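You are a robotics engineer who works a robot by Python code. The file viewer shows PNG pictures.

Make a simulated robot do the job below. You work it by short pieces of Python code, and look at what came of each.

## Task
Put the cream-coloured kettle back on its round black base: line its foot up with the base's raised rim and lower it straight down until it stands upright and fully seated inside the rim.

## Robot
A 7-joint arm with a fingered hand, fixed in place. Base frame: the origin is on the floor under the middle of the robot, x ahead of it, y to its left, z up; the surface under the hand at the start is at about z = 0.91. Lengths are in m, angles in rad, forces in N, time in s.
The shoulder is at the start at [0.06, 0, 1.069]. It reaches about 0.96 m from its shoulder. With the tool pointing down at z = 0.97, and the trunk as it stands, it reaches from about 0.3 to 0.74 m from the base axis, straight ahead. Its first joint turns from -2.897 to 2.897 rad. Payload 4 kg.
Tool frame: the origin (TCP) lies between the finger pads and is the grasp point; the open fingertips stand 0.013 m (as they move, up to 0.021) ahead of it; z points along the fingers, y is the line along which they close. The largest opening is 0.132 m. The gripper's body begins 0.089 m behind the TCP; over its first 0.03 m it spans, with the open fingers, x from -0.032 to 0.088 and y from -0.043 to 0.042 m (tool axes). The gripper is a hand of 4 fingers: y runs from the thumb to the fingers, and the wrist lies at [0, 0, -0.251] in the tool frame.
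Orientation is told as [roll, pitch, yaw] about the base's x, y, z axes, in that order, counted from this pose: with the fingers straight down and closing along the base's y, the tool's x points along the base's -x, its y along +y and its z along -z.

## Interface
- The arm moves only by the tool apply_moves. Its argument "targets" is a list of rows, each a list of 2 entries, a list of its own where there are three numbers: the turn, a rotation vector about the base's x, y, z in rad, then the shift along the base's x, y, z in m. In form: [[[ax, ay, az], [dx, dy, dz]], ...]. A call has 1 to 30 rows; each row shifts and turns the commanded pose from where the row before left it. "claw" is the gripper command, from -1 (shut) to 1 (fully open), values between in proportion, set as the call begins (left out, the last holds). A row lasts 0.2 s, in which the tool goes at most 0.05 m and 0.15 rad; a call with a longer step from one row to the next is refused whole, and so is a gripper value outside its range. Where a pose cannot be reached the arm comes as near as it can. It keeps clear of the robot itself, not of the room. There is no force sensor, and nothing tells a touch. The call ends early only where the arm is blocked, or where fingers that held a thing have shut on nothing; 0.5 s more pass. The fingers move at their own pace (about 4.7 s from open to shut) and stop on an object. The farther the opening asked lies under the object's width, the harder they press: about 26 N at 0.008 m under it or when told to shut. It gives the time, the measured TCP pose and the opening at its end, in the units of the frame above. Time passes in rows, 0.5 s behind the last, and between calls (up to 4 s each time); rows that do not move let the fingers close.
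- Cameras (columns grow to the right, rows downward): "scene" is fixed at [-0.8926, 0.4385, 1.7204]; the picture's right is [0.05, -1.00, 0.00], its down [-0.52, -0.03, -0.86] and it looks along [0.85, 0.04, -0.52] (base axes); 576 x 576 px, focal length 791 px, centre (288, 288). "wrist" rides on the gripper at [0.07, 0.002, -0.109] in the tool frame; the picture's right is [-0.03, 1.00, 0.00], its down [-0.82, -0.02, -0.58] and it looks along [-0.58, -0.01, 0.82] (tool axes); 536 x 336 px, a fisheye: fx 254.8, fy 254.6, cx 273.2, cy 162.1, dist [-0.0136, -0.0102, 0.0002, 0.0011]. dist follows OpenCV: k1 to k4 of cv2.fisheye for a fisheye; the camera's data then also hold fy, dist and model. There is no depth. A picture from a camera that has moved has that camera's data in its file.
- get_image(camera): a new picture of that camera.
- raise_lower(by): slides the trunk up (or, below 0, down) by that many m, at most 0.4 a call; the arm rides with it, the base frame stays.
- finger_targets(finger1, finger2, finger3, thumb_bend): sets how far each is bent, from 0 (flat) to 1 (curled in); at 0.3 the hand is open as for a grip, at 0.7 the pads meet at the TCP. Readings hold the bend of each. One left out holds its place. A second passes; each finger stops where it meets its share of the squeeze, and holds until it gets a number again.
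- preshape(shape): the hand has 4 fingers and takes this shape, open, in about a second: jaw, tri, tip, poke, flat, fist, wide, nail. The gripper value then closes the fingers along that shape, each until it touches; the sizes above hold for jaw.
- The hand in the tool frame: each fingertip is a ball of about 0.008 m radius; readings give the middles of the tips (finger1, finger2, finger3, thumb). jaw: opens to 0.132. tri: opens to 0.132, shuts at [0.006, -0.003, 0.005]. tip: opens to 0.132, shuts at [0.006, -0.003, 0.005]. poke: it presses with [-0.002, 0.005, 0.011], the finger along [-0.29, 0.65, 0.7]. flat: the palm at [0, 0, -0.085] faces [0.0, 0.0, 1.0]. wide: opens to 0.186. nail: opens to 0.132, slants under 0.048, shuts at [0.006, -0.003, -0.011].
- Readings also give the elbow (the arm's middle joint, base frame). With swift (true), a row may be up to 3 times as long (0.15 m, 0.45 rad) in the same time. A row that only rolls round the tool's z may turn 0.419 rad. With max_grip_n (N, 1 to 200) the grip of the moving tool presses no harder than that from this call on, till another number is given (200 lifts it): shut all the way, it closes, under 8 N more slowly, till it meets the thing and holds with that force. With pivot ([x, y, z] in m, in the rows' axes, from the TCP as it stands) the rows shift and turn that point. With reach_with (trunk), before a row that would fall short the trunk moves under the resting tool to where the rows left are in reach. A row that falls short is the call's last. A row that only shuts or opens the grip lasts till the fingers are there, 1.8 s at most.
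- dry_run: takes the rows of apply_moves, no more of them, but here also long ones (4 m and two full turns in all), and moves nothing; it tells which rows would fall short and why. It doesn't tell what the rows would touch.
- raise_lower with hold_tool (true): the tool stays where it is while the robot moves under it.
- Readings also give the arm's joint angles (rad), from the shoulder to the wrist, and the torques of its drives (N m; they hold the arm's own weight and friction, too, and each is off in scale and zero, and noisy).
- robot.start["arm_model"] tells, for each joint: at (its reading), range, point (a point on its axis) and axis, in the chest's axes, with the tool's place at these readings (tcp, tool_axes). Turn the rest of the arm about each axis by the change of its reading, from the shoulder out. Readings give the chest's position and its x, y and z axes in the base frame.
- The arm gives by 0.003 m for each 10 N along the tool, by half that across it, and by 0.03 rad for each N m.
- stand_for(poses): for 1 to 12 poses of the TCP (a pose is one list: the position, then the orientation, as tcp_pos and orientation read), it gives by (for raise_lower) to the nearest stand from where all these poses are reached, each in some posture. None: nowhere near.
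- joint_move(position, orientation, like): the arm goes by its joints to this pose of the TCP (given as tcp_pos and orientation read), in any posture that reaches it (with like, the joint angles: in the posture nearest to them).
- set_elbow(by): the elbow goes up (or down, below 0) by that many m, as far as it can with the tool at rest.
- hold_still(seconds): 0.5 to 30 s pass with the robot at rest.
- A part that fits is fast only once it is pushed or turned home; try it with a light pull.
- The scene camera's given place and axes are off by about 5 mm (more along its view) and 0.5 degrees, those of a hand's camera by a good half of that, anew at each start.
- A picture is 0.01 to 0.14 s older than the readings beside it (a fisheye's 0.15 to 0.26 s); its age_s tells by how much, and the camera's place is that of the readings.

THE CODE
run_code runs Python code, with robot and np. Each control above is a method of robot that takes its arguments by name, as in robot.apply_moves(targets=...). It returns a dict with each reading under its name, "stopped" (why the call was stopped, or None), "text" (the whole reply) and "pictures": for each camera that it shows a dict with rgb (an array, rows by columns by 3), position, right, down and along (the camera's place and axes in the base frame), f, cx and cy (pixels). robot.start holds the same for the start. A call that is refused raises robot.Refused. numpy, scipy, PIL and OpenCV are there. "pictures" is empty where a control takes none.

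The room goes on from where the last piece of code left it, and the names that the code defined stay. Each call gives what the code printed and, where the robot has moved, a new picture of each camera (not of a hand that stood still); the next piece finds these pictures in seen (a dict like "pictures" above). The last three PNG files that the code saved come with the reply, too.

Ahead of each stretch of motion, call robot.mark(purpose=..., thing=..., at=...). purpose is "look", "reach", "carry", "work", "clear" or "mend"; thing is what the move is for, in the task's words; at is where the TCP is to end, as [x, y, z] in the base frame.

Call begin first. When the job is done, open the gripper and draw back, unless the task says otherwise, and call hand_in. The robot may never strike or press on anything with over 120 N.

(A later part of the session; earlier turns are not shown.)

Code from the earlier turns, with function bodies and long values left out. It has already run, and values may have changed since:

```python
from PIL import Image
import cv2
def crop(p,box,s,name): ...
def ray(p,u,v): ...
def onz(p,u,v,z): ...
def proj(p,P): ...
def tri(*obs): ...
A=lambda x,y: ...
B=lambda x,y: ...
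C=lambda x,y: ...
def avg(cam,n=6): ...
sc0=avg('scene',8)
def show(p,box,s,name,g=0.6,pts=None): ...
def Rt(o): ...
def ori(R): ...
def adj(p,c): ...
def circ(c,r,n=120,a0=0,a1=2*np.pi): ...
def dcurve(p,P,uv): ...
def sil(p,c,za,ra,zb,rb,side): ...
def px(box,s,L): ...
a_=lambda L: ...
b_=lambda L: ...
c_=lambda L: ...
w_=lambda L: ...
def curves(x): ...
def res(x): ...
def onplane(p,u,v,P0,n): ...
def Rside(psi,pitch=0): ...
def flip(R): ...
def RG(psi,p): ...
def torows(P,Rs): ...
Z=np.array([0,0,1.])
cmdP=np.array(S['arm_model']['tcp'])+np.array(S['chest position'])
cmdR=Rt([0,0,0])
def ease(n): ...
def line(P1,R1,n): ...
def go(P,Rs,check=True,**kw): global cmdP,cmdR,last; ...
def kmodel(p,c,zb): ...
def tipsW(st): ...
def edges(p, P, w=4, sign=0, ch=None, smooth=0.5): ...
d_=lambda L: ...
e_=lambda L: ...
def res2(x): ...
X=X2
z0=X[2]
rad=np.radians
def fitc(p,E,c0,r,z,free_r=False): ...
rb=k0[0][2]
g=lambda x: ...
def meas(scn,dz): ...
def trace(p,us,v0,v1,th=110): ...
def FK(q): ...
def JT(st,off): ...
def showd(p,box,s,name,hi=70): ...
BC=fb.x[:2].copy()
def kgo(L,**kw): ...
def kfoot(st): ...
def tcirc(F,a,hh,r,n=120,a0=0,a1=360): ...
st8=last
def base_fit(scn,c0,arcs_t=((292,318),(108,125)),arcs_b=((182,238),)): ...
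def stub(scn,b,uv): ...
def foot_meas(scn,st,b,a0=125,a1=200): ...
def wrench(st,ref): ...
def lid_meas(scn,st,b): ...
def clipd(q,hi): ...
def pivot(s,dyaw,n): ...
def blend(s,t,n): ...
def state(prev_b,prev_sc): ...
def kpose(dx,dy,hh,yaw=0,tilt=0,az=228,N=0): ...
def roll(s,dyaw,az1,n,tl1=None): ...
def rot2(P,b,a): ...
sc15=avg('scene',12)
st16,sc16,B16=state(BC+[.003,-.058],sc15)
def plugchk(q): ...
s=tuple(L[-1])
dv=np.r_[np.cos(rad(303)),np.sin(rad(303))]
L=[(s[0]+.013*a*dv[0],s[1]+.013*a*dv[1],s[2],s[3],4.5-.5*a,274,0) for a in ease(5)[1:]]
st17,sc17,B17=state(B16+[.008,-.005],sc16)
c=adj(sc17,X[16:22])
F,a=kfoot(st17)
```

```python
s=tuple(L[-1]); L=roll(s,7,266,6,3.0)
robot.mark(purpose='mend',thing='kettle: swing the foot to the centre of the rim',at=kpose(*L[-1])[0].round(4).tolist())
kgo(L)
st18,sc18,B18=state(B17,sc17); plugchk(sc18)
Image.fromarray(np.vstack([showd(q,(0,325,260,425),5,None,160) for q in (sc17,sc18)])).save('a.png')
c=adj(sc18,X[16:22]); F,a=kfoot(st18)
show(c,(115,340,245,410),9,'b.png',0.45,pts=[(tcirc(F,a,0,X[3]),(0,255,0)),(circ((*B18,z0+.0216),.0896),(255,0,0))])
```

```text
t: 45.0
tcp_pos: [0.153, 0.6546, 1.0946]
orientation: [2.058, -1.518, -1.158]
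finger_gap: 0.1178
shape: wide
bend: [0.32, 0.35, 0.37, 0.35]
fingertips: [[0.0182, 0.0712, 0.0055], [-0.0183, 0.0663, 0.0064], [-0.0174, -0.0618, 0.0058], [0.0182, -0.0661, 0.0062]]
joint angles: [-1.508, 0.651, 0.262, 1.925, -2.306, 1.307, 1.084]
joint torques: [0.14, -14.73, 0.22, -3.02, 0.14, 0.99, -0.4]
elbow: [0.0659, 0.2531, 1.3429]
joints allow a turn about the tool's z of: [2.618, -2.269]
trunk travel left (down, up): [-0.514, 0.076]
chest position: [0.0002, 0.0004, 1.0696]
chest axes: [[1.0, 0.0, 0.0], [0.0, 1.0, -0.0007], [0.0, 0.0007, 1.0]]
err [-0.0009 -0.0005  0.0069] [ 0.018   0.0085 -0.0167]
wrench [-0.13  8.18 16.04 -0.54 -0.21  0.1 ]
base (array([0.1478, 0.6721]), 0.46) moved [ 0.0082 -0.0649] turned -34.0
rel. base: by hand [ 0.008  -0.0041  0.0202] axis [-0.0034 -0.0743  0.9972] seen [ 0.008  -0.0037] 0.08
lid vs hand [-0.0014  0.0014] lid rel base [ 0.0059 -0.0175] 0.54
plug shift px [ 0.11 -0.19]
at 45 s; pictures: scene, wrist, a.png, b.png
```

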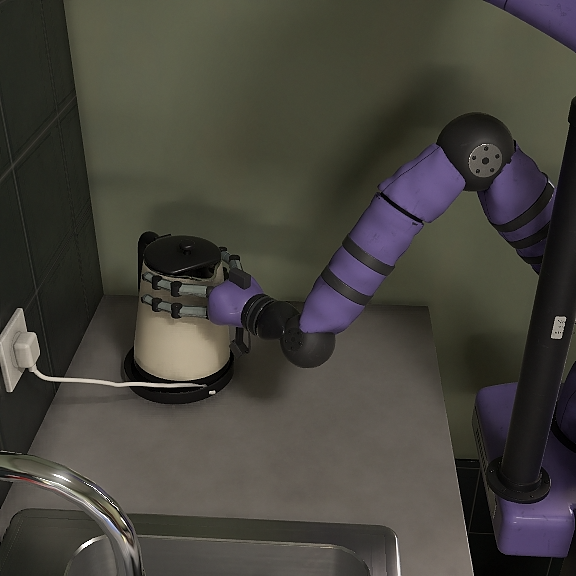

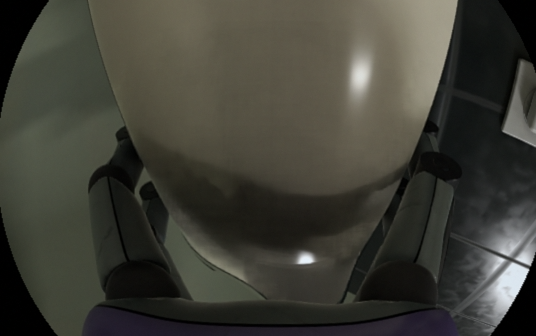

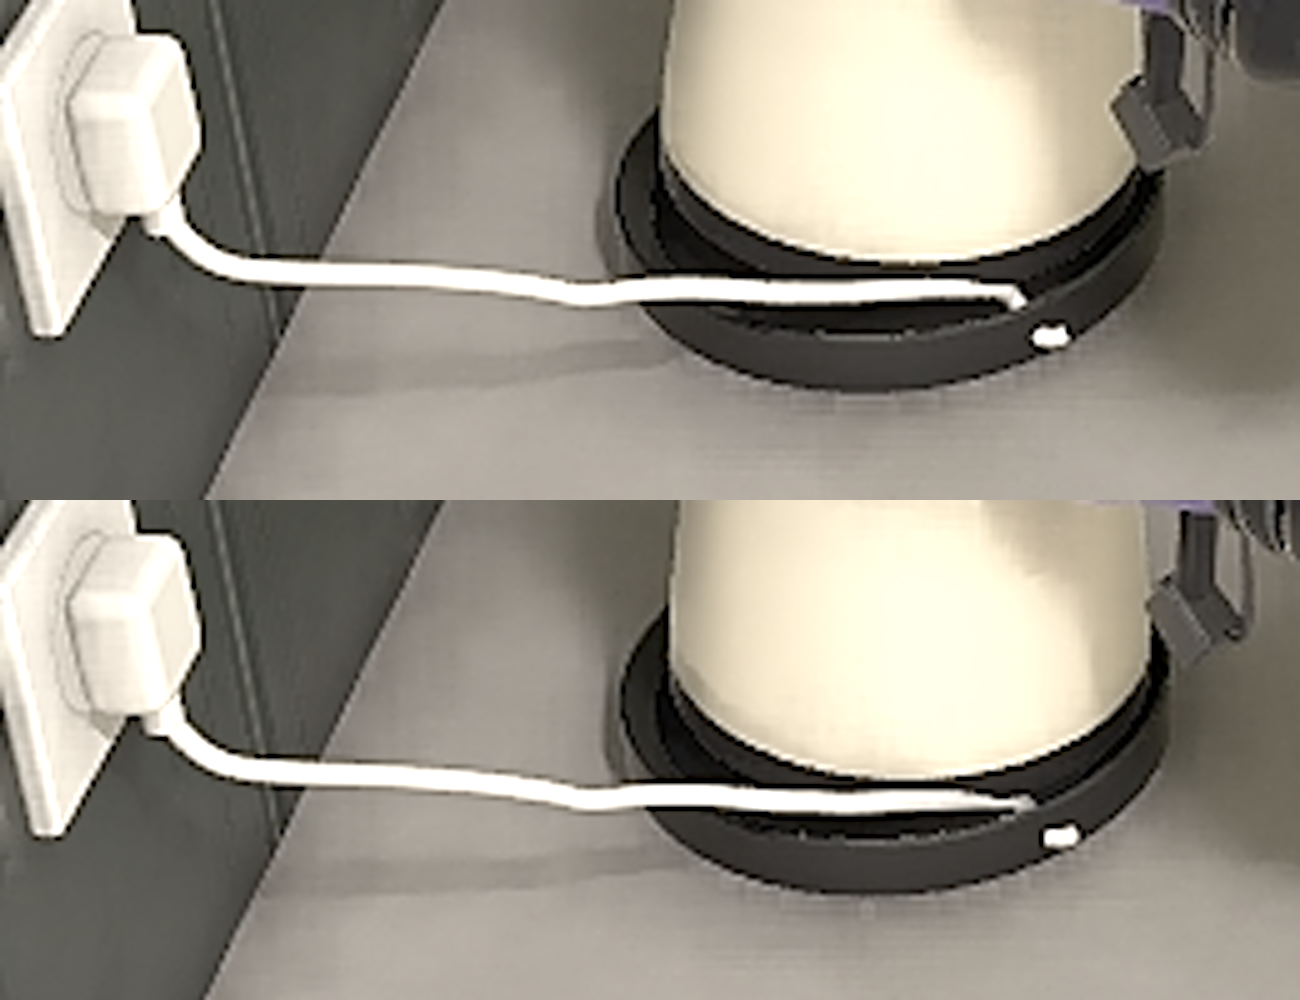

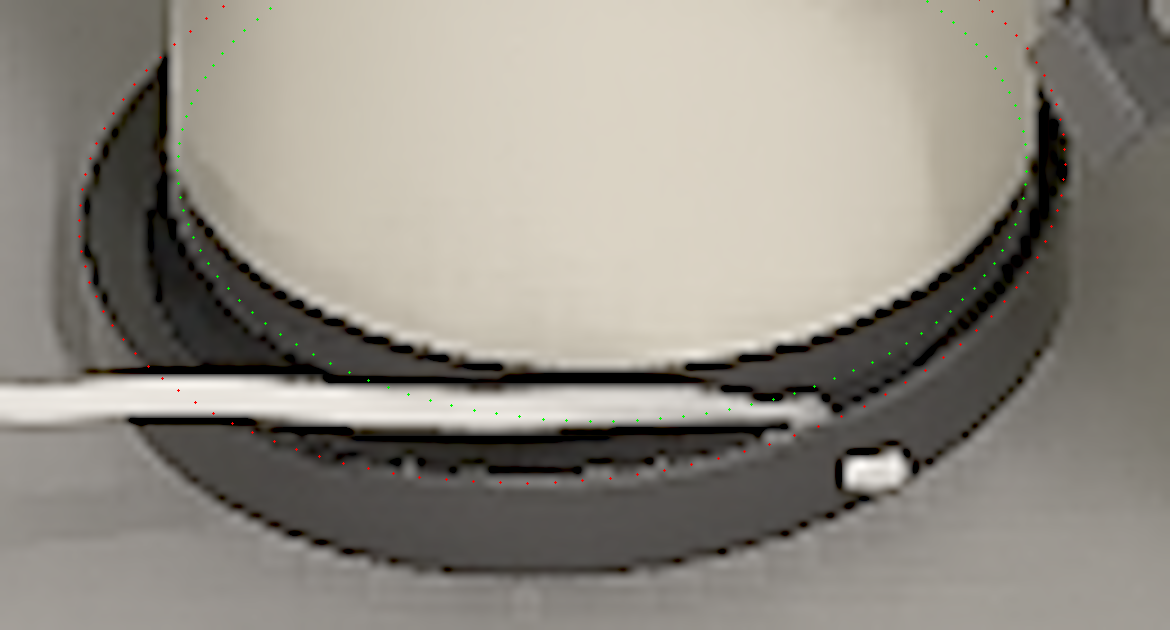

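```python
sc18=avg('scene',14)
Image.fromarray(np.vstack([showd(q,(160,372,225,398),18,None,200) for q in (sc16,sc17,sc18)])).save('a.png')
print(sc18['f32'][382:391,186:210].mean(2).round().astype(int))
```

```text
[[  0   0   0   0   0   1   1   3   8  13  15  15  15  15  14  14  14  12
   15  13  13  12  11   6]
 [135 135 135 139 126 135  94  41  49   0   0   0   0   7   9   7   1   0
    0   0   6   6   7   9]
 [176 173 169 166 165 154 151 142 145 151 121 119  43   0   0   0  50  47
   86  77   0   6   9   4]
 [157 155 144 147 148 144 151 149 150 155 160 168 170 171 173 168 156 143
  108  89  79   2   0  23]
 [140 137 130 122 114 106  96  90  78  72  69  66  76  72  64  52  57  98
  102  87  69  36  26  29]
 [  0   0   2   1   0   0   0   0   0   0   0   0   0   0   0   0   0  59
   40  24  22  20  21  18]
 [  5   3   2   3   3   6   6   7   6   8   8   9   9   3  68  57  66  26
   28  23  21  17  20  20]
 [  7   8   7   8   7   9   8   8   9   7   7   5  26  24  36  30  27  23
   16  18  19  18  20  18]
 [  7   7   4   6   6   7   6   4  15  22  44  34  35  28  27  15  16  20
   20  20  20  18  12   0]]
at 45 s; pictures: a.png
```

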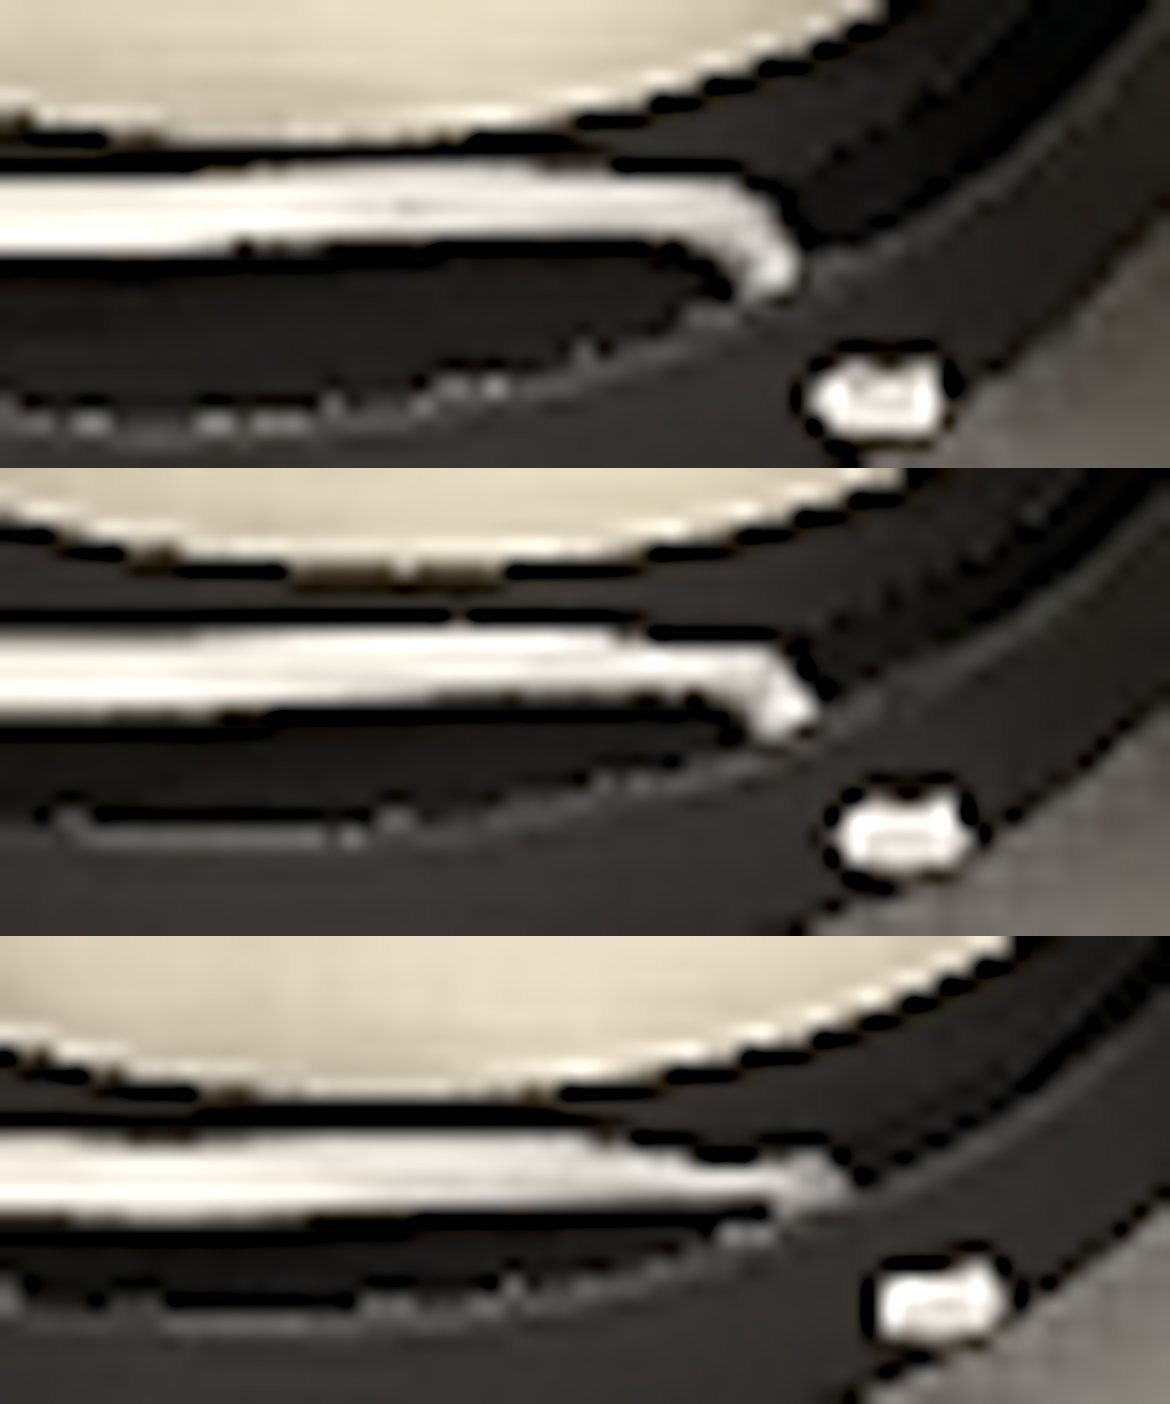

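```python
s=tuple(L[-1]); print(np.round(s,4)); tx,ty=.0094,-.0657
L=[]
for a,tl,az,hh in [(.02,2.4,274,.0128),(.1,1.6,288,.0115),(.25,1.1,305,.010),(.45,.8,325,.009),(.65,.7,345,.008),(.85,.6,360,.0075),(.97,.5,375,.0072),(1,.5,380,.007)]:
    L.append((s[0]+(tx-s[0])*a,s[1]+(ty-s[1])*a,hh,s[3]+10*a**.8,tl,az,0))
robot.mark(purpose='mend',thing='kettle: seat it flat inside the rim',at=kpose(*L[-1])[0].round(4).tolist())
kgo(L)
st19,sc19,B19=state(B18,sc18); plugchk(sc19)
Image.fromarray(np.vstack([showd(q,(0,325,260,425),5,None,160) for q in (sc18,sc19)])).save('a.png')
c=adj(sc19,X[16:22]); F,a=kfoot(st19)
show(c,(112,340,242,410),9,'b.png',0.45,pts=[(tcirc(F,a,0,X[3]),(0,255,0)),(circ((*B19,z0+.0216),.0896),(255,0,0))])
```

```text
[ 1.81e-02 -7.28e-02  1.34e-02  5.00e-01  3.00e+00  2.66e+02  0.00e+00]
t: 47.0
tcp_pos: [0.1479, 0.6691, 1.0904]
orientation: [0.143, -1.547, 0.928]
finger_gap: 0.1178
shape: wide
bend: [0.32, 0.35, 0.37, 0.35]
fingertips: [[0.0179, 0.0703, 0.0047], [-0.0183, 0.0663, 0.0064], [-0.0174, -0.0618, 0.0058], [0.018, -0.0665, 0.0059]]
joint angles: [-1.44, 0.613, 0.258, 1.972, -2.499, 1.154, 1.121]
joint torques: [-1.98, -11.55, 3.57, -1.87, -0.01, -1.13, 0.15]
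elbow: [0.0862, 0.2391, 1.3488]
joints allow a turn about the tool's z of: [2.618, -2.269]
trunk travel left (down, up): [-0.514, 0.076]
chest position: [0.0006, -0.0, 1.0701]
chest axes: [[1.0, 0.0, 0.0], [0.0, 1.0, 0.0001], [0.0, -0.0001, 1.0]]
err [ 0.0006 -0.0014  0.0089] [ 0.0084 -0.0073 -0.0199]
wrench [ 3.76  7.23 18.43  0.1  -0.36  0.25]
base (array([0.1441, 0.6726]), 0.35) moved [ 0.0045 -0.0644] turned -33.0
rel. base: by hand [0.0067 0.     0.0155] axis [-0.0055 -0.0108  0.9999] seen [ 0.0071 -0.0024] 1.29
lid vs hand [0.     0.0006] lid rel base [ 0.0056 -0.0015] 0.19
plug shift px [ 0.14 -0.16]
at 47 s; pictures: scene, wrist, a.png, b.png
```

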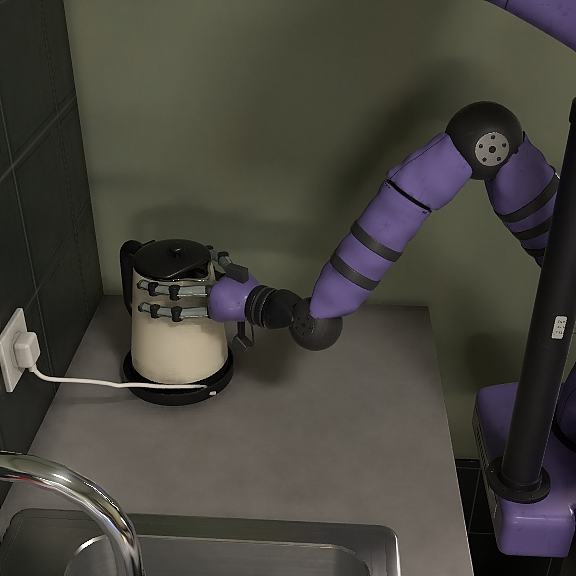

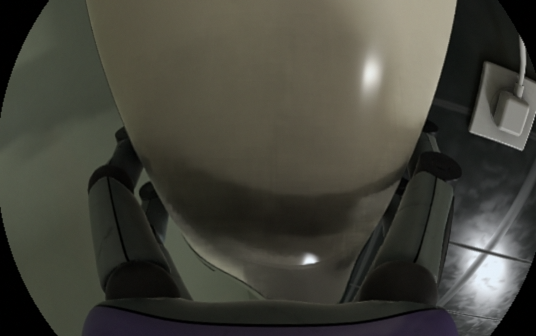

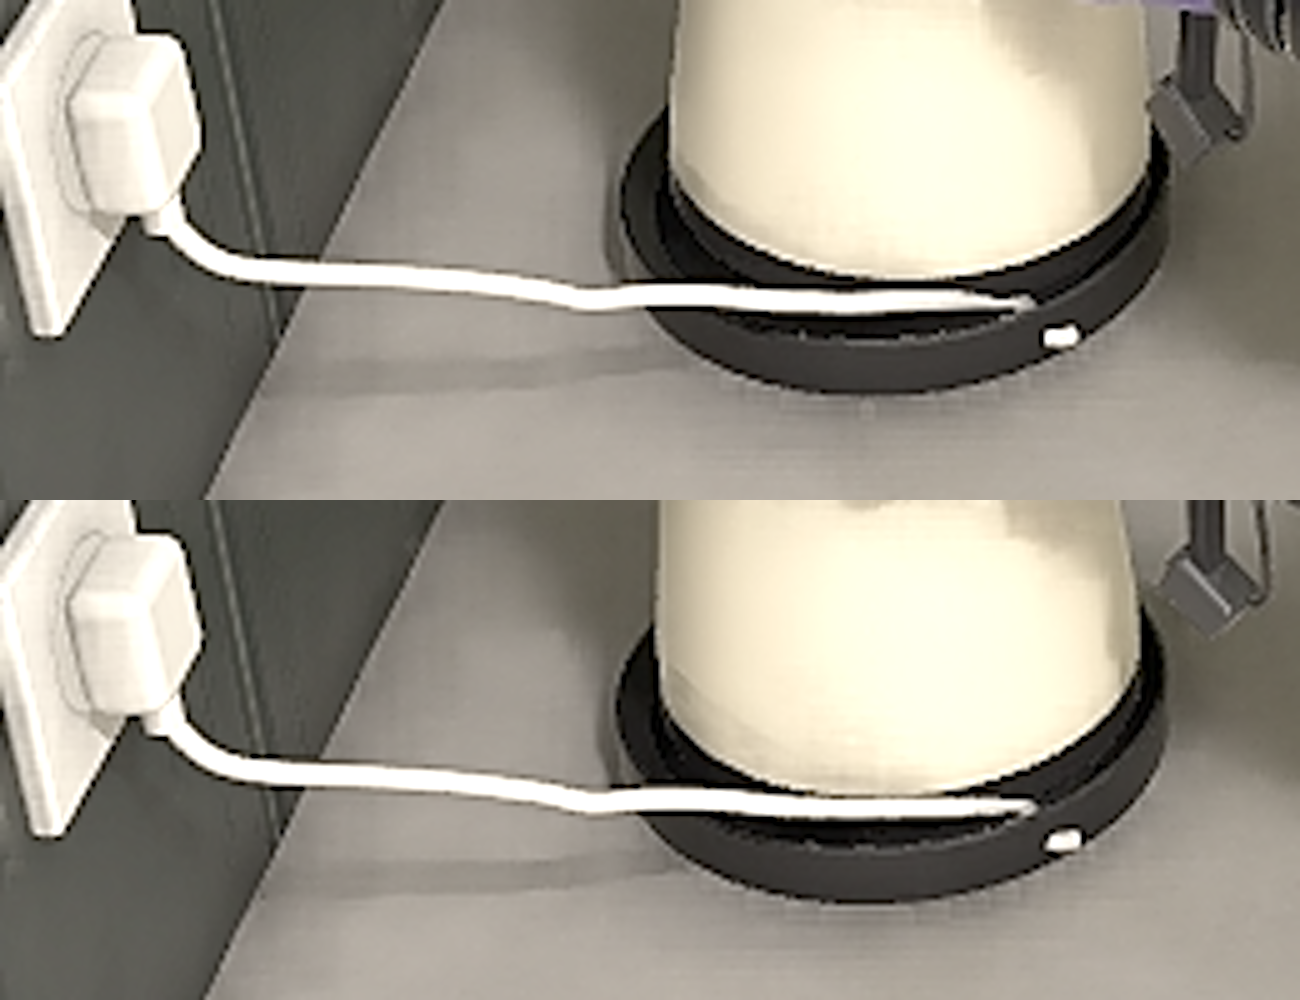

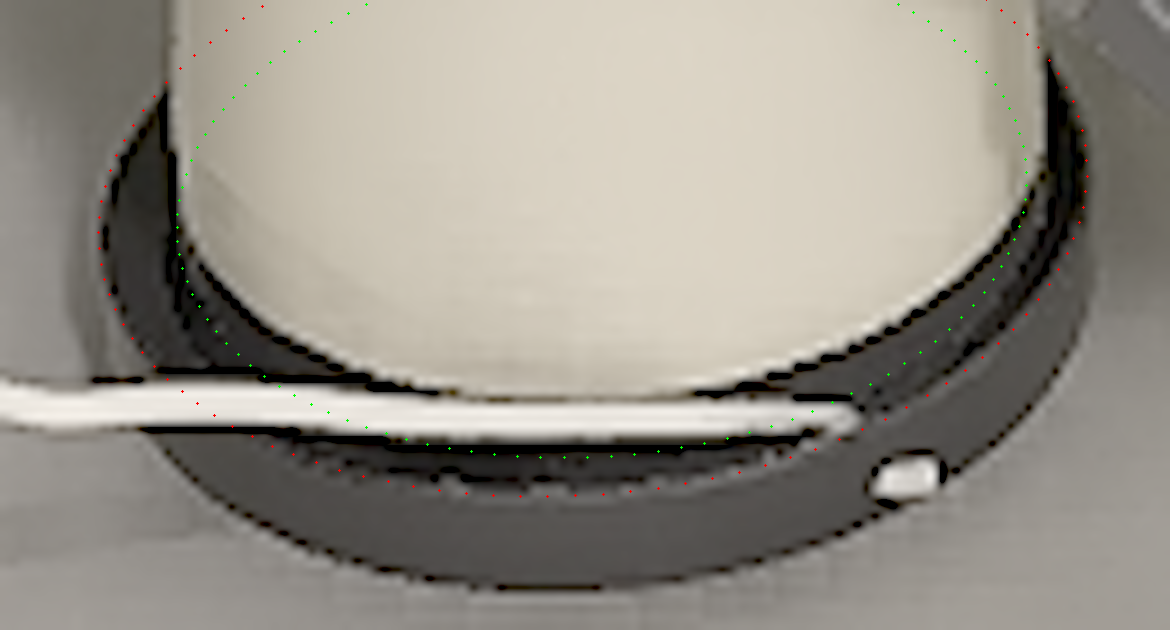

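```python
sc19=avg('scene',14)
def seat(q,b0,hh=.0149):
    b=base_fit(clipd(q,45),b0,((288,312),(72,118)),((172,212),(238,250)))
    c=adj(q,X[16:22]); k=b[0]+[.005,0]
    for w in (3,1.5):
        E=np.vstack([edges(c,circ((*k,z0+hh+X[4]),rb,25,rad(a),rad(b_)),w=w,sign=-1) for a,b_ in ((120,158),(222,268))]); k,sd=fitc(c,E,k,rb,z0+hh+X[4])
    o=[]
    for s_ in (-1,1):
        Es=edges(c,sil(c,k,z0+hh+.012,X[5],z0+hh+.195,X[6],s_),w=2.5,sign=s_*1,ch=[1,0,0]); o.append(Es[:,2].round(1)[1::3])
    print('base',b,'moved',(b[0]-BC).round(4),'foot offset',(k-b[0]).round(4),sd); print(*o,sep='\n'); return b[0],k
B19,K19=seat(sc19,B19)
c=adj(sc19,X[16:22]); ha=rad(-8.5+L[-1][3]+50-1.1); hd=np.r_[np.cos(ha),np.sin(ha),0]
show(c,(105,228,245,408),6,'a.png',0.5,pts=kmodel(c,K19,z0+.0149))
for uv in ((120.5,250),(121.5,275),(123.5,300),(127,311)):
    Pq=onplane(c,*uv,np.r_[K19,0],np.cross(hd,Z)); print(uv,((Pq-np.r_[K19,0])@hd).round(3),(Pq[2]-z0).round(3))
```

```text
base (array([0.1439, 0.6722]), 0.35) moved [ 0.0043 -0.0648] foot offset [ 0.0083 -0.0018] 0.08
[ 1.9 -2.1 -2.1 -2.1 -1.4  2.5 -1.7 -1.8 -1.8  1.3]
[ 1.8 -1.3  2.   1.2 -0.9  1.6  0.2  2.   1.3 -1.3]
(120.5, 250) 0.133 0.174
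(121.5, 275) 0.139 0.124
(123.5, 300) 0.142 0.073
(127, 311) 0.135 0.053
at 47 s; pictures: a.png
```

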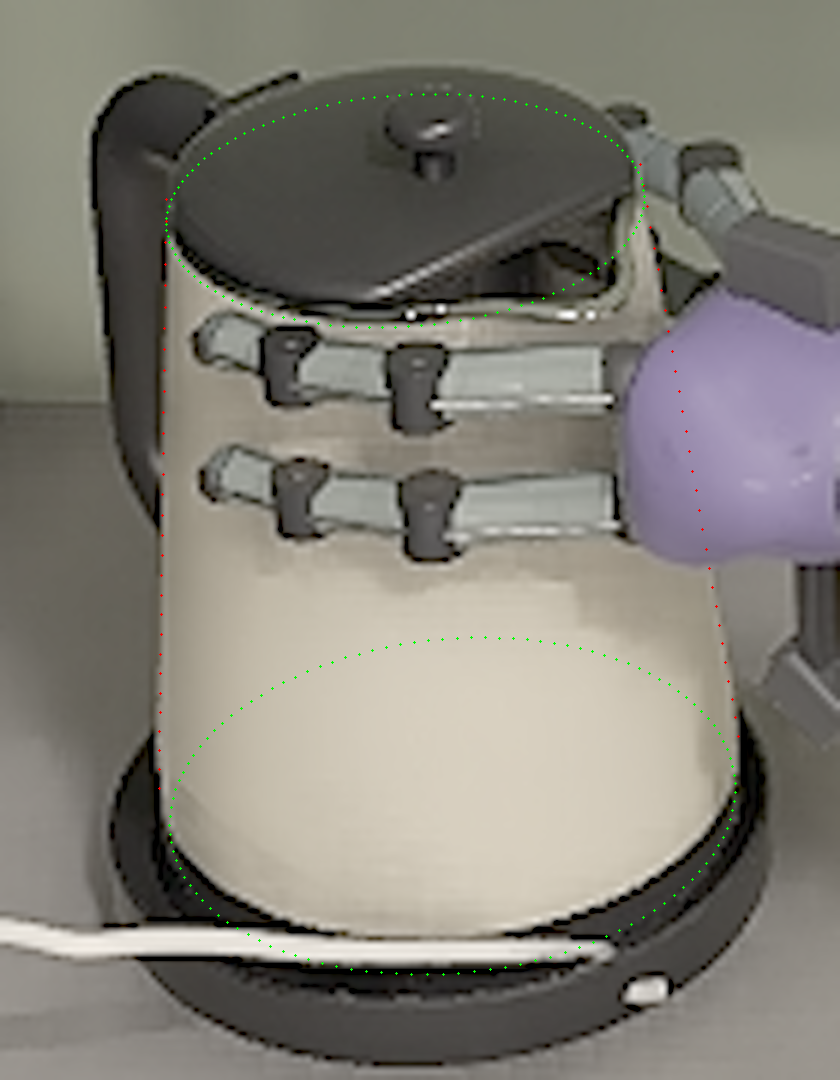

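```python
s=tuple(L[-1]); L=blend(s,(.0112,-.0235,.007,s[3]+11.5,.5,410,0),10)
Pe,Re=kpose(*L[-1])
ps=[kpose(*a) for a in L]
print(robot.dry_run(targets=torows([cmdP]+[p for p,_ in ps]+[Pe-.11*Re[:,2]+.03*Z],[cmdR]+[r for _,r in ps]+[Re]))['text'])
robot.mark(purpose='mend',thing='base with the kettle on it: back to its place',at=Pe.round(4).tolist())
kgo(L)
st20,sc20,B20=state(BC+[.008,-.030],sc19); plugchk(sc20); B20,K20=seat(sc20,B20)
Image.fromarray(np.vstack([showd(q,(0,325,260,425),5,None,160) for q in (sc19,sc20)])).save('a.png')
c=adj(sc20,X[16:22]); show(c,(70,222,225,408),6,'b.png',0.5,pts=kmodel(c,K20,z0+.0149))
```

```text
every row is in reach
fingertips at the last pose, as now bent (base frame): [[0.051, 0.629, 1.098], [0.056, 0.63, 1.134], [0.179, 0.594, 1.133], [0.183, 0.592, 1.097]]
t: 49.2
tcp_pos: [0.1487, 0.7057, 1.0909]
orientation: [0.038, -1.546, 1.244]
finger_gap: 0.1174
shape: wide
bend: [0.33, 0.35, 0.37, 0.35]
fingertips: [[0.0179, 0.0703, 0.0047], [-0.0181, 0.0652, 0.0056], [-0.0174, -0.0618, 0.0058], [0.018, -0.0665, 0.0059]]
joint angles: [-1.333, 0.646, 0.264, 1.904, -2.824, 1.002, 1.239]
joint torques: [-1.63, -11.43, 3.24, -4.47, -0.7, -0.94, -0.05]
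elbow: [0.109, 0.2467, 1.3403]
joints allow a turn about the tool's z of: [2.269, -4.538]
trunk travel left (down, up): [-0.514, 0.076]
chest position: [0.0007, -0.001, 1.0706]
chest axes: [[1.0, 0.0, -0.0002], [0.0, 1.0, 0.001], [0.0002, -0.001, 1.0]]
err [-0.0003 -0.007   0.0094] [ 0.0099 -0.0056 -0.0096]
wrench [ 1.910e+00 -1.870e+00  1.812e+01  1.100e+00 -1.000e-02  4.600e-01]
base (array([0.1452, 0.7021]), 0.24) moved [ 0.0056 -0.0349] turned -27.0
rel. base: by hand [0.0059 0.0074 0.016 ] axis [-0.0051 -0.0098  0.9999] seen [0.0067 0.0059] 0.11
lid vs hand [-0.001 -0.   ] lid rel base [0.0039 0.0054] 0.9
plug shift px [ 0.15 -0.11]
base (array([0.1452, 0.7019]), 0.32) moved [ 0.0056 -0.0351] foot offset [0.0075 0.0055] 0.07
[-1.6 -1.7 -1.7 -1.8 -1.6 -1.4 -1.4 -2.5 -0.2  0.3]
[ 2.2  2.  -1.5 -1.3 -0.2  0.4  1.7 -2.5 -1.  -1.1]
at 49 s; pictures: scene, wrist, a.png, b.png
```

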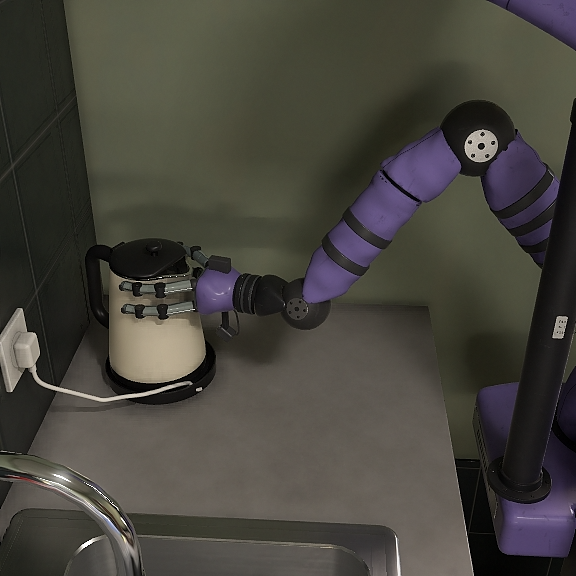

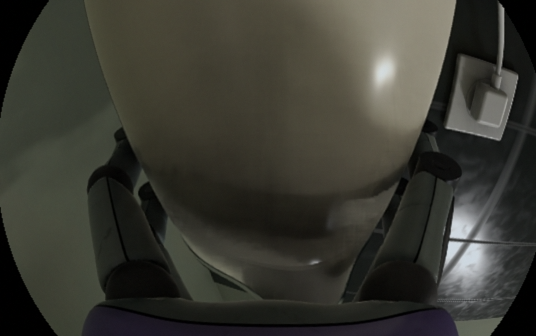

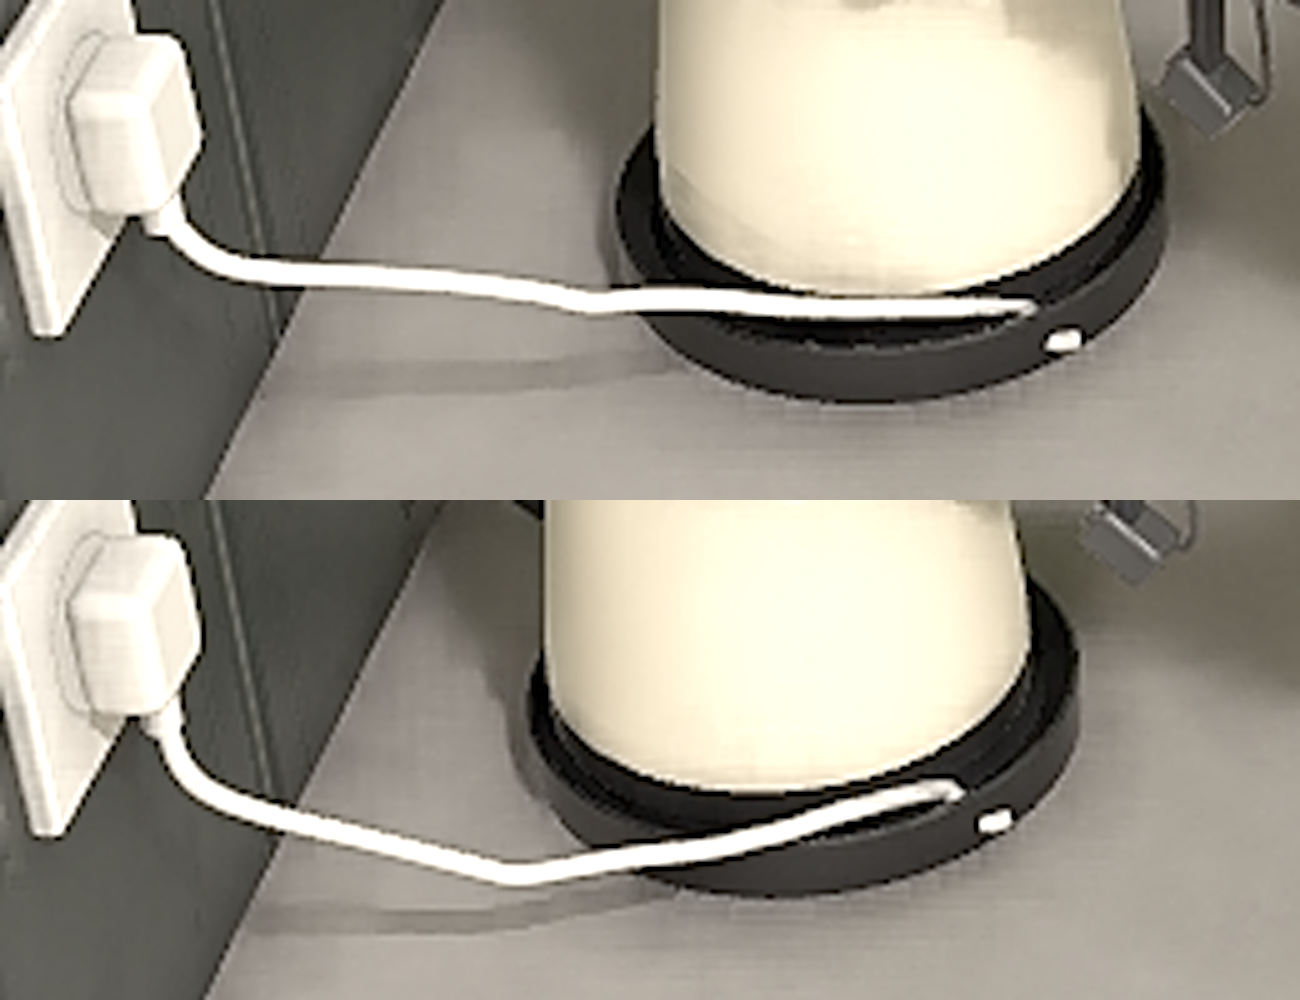

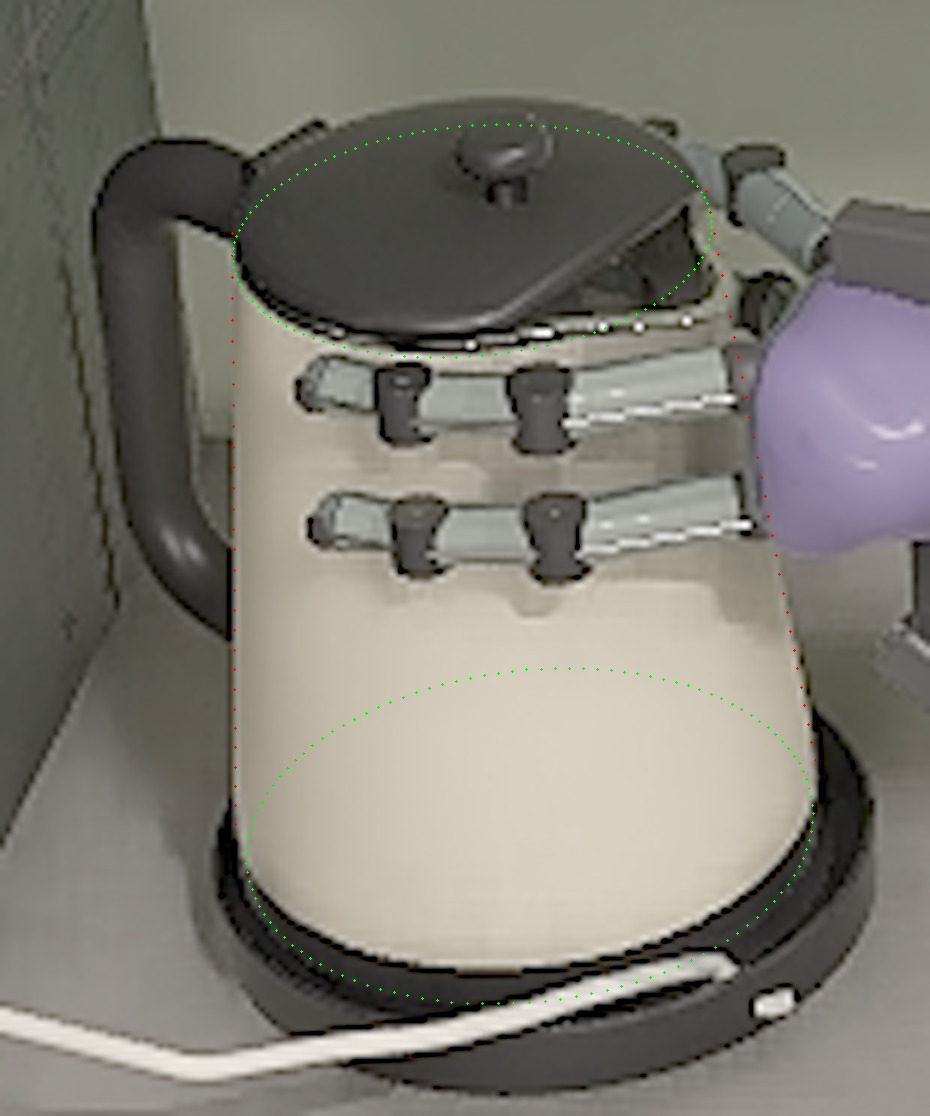

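```python
s=tuple(L[-1]); print(np.round(s,4))
L=[(.0125,-.027,.013,s[3],.8,218,0),(.015,-.026,.0195,s[3]-.5,2.1,218,0)]
L+=blend((.016,-.0258,.0198,s[3]-.5,2.1,218,0),(.0165,-.0262,.0198,-13,2.1,218,0),9)
L+=[(.0155,-.027,.016,-13,1.,218,0),(.014,-.028,.011,-13,0,218,0)]
robot.mark(purpose='mend',thing='kettle: rewind for the last twist into the rim',at=kpose(*L[-1])[0].round(4).tolist())
kgo(L)
st21=last; sc21=avg('scene',10); wrench(st21,st8)
b=base_fit(clipd(sc21,45),B20,((98,122),),((192,215),)); B21=b[0]; print(b,(B21-BC).round(4)); foot_meas(sc21,st21,B21,120,190)
Image.fromarray(np.vstack([showd(q,(75,340,220,415),8,None,130) for q in (sc20,sc21)])).save('a.png')
```

```text
[ 1.12e-02 -2.35e-02  7.00e-03  2.20e+01  5.00e-01  4.10e+02  0.00e+00]
t: 52.2
tcp_pos: [0.148, 0.7059, 1.092]
orientation: [0.225, -1.55, 0.454]
finger_gap: 0.1175
shape: wide
bend: [0.33, 0.35, 0.37, 0.35]
fingertips: [[0.0179, 0.0703, 0.0047], [-0.0181, 0.0652, 0.0056], [-0.0174, -0.0618, 0.0058], [0.019, -0.0666, 0.0059]]
joint angles: [-1.597, 0.822, 0.255, 1.527, -2.021, 1.335, 0.771]
joint torques: [1.31, -20.66, -0.54, -7.49, -1.79, 1.73, -0.08]
elbow: [0.0436, 0.2955, 1.2936]
joints allow a turn about the tool's z of: [2.793, -3.491]
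trunk travel left (down, up): [-0.514, 0.076]
chest position: [0.0005, 0.0002, 1.0688]
chest axes: [[1.0, 0.0, 0.0001], [0.0, 1.0, -0.0002], [-0.0001, 0.0002, 1.0]]
err [-0.0023 -0.0031  0.0065] [ 0.0084 -0.003  -0.0017]
wrench [-3.11 -3.94 10.66  0.65 -0.51 -0.12]
(array([0.1453, 0.7025]), 0.09) [ 0.0057 -0.0345]
rel. base: by hand [0.007  0.006  0.0171] axis [-0.011  -0.0109  0.9999] seen [0.0078 0.0063] 0.1
at 52 s; pictures: scene, wrist, a.png
```

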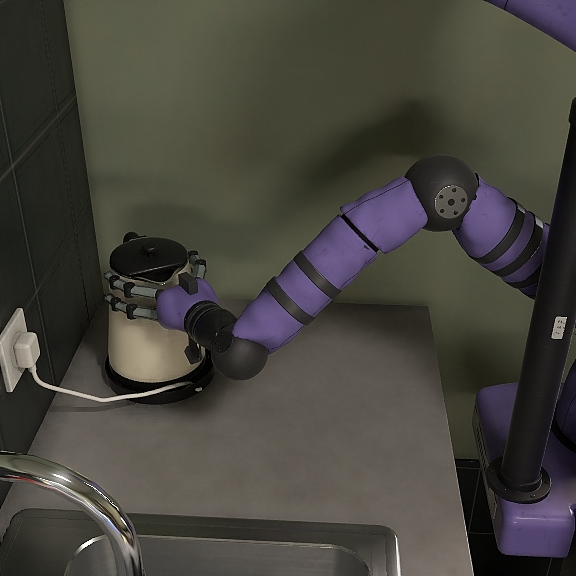

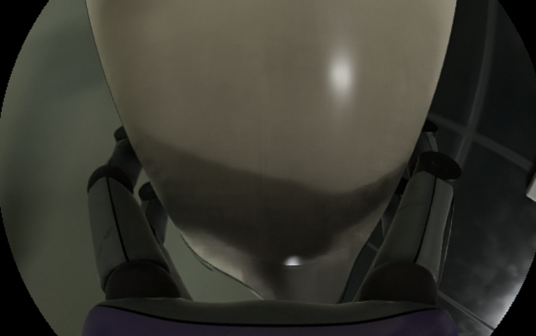

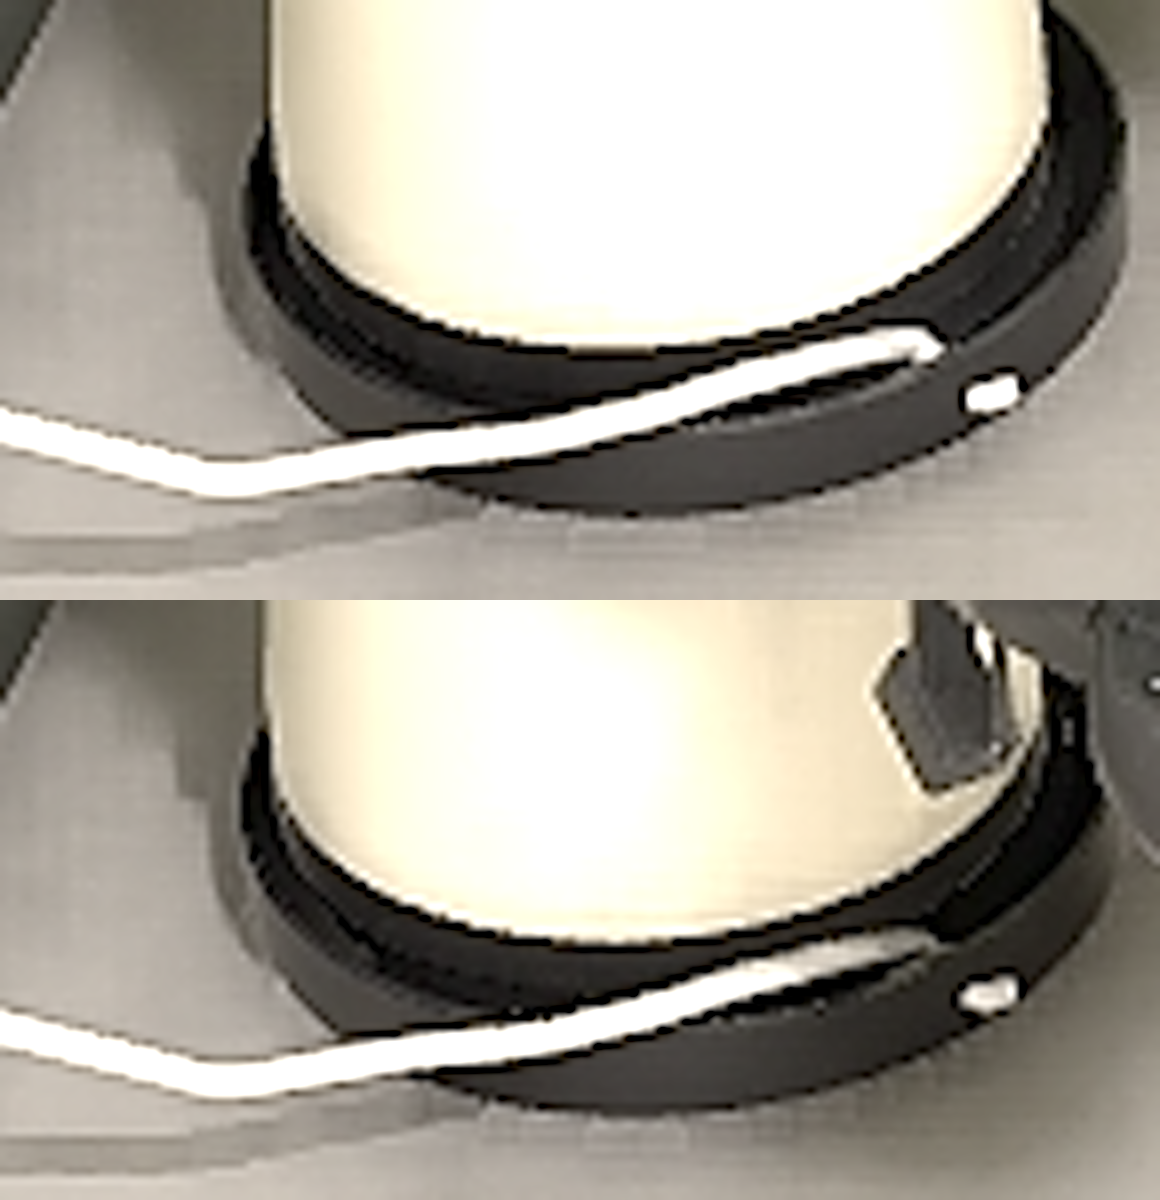

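```python
s=tuple(L[-1]); L=[]
for i,a in enumerate(ease(10)[1:]):
    p_=min(1,(i+1)/4); m=min(1,(i+1)/7)
    L.append((s[0]+(.0085-s[0])*m,s[1]+(-.033-s[1])*m,.011-.0105*p_,-13+21*a,0,39+21*a,15*p_))
robot.mark(purpose='work',thing='cream-coloured kettle: press and twist it home inside the rim',at=kpose(*L[-1])[0].round(4).tolist())
kgo(L)
st22,sc22,B22=state(B21,sc21); plugchk(sc22); B22,K22=seat(sc22,B22)
Image.fromarray(np.vstack([showd(q,(0,325,260,425),5,None,160) for q in (sc20,sc22)])).save('b.png')
```

```text
t: 54.7
tcp_pos: [0.1451, 0.6995, 1.0909]
orientation: [0.03, -1.527, 0.99]
finger_gap: 0.1175
shape: wide
bend: [0.33, 0.35, 0.37, 0.35]
fingertips: [[0.0179, 0.0703, 0.0047], [-0.0181, 0.0652, 0.0056], [-0.0174, -0.0618, 0.0058], [0.0187, -0.0675, 0.0065]]
joint angles: [-1.473, 0.675, 0.257, 1.819, -2.396, 1.107, 1.014]
joint torques: [-0.31, -8.58, 1.88, 0.14, 0.83, -2.65, 0.01]
elbow: [0.0768, 0.2588, 1.3342]
joints allow a turn about the tool's z of: [2.793, -2.094]
trunk travel left (down, up): [-0.514, 0.076]
chest position: [-0.0002, -0.0008, 1.07]
chest axes: [[1.0, 0.0, 0.0002], [0.0, 1.0, 0.0007], [-0.0002, -0.0007, 1.0]]
err [ 0.0001 -0.0034  0.0159] [ 0.0171 -0.0086 -0.0272]
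wrench [ 0.93  3.43 23.87  1.01 -0.91  0.03]
base (array([0.144 , 0.7002]), 0.32) moved [ 0.0044 -0.0368] turned -23.0
rel. base: by hand [ 0.0028 -0.0003  0.016 ] axis [0.0027 0.0078 1.    ] seen [0.0042 0.0006] 0.12
lid vs hand [-0.      0.0022] lid rel base [0.0033 0.0035] 0.13
plug shift px [ 0.08 -0.11]
base (array([0.144 , 0.6998]), 0.43) moved [ 0.0044 -0.0372] foot offset [0.0059 0.002 ] 0.05
[-2.  -1.7 -1.6 -1.6 -1.5 -1.4 -1.5  1.9 -1.5  1.7]
[ 2.   2.  -1.3  1.6  0.7 -0.6  2.1  1.6  1.9 -1.5]
at 55 s; pictures: scene, wrist, a.png, b.png
```

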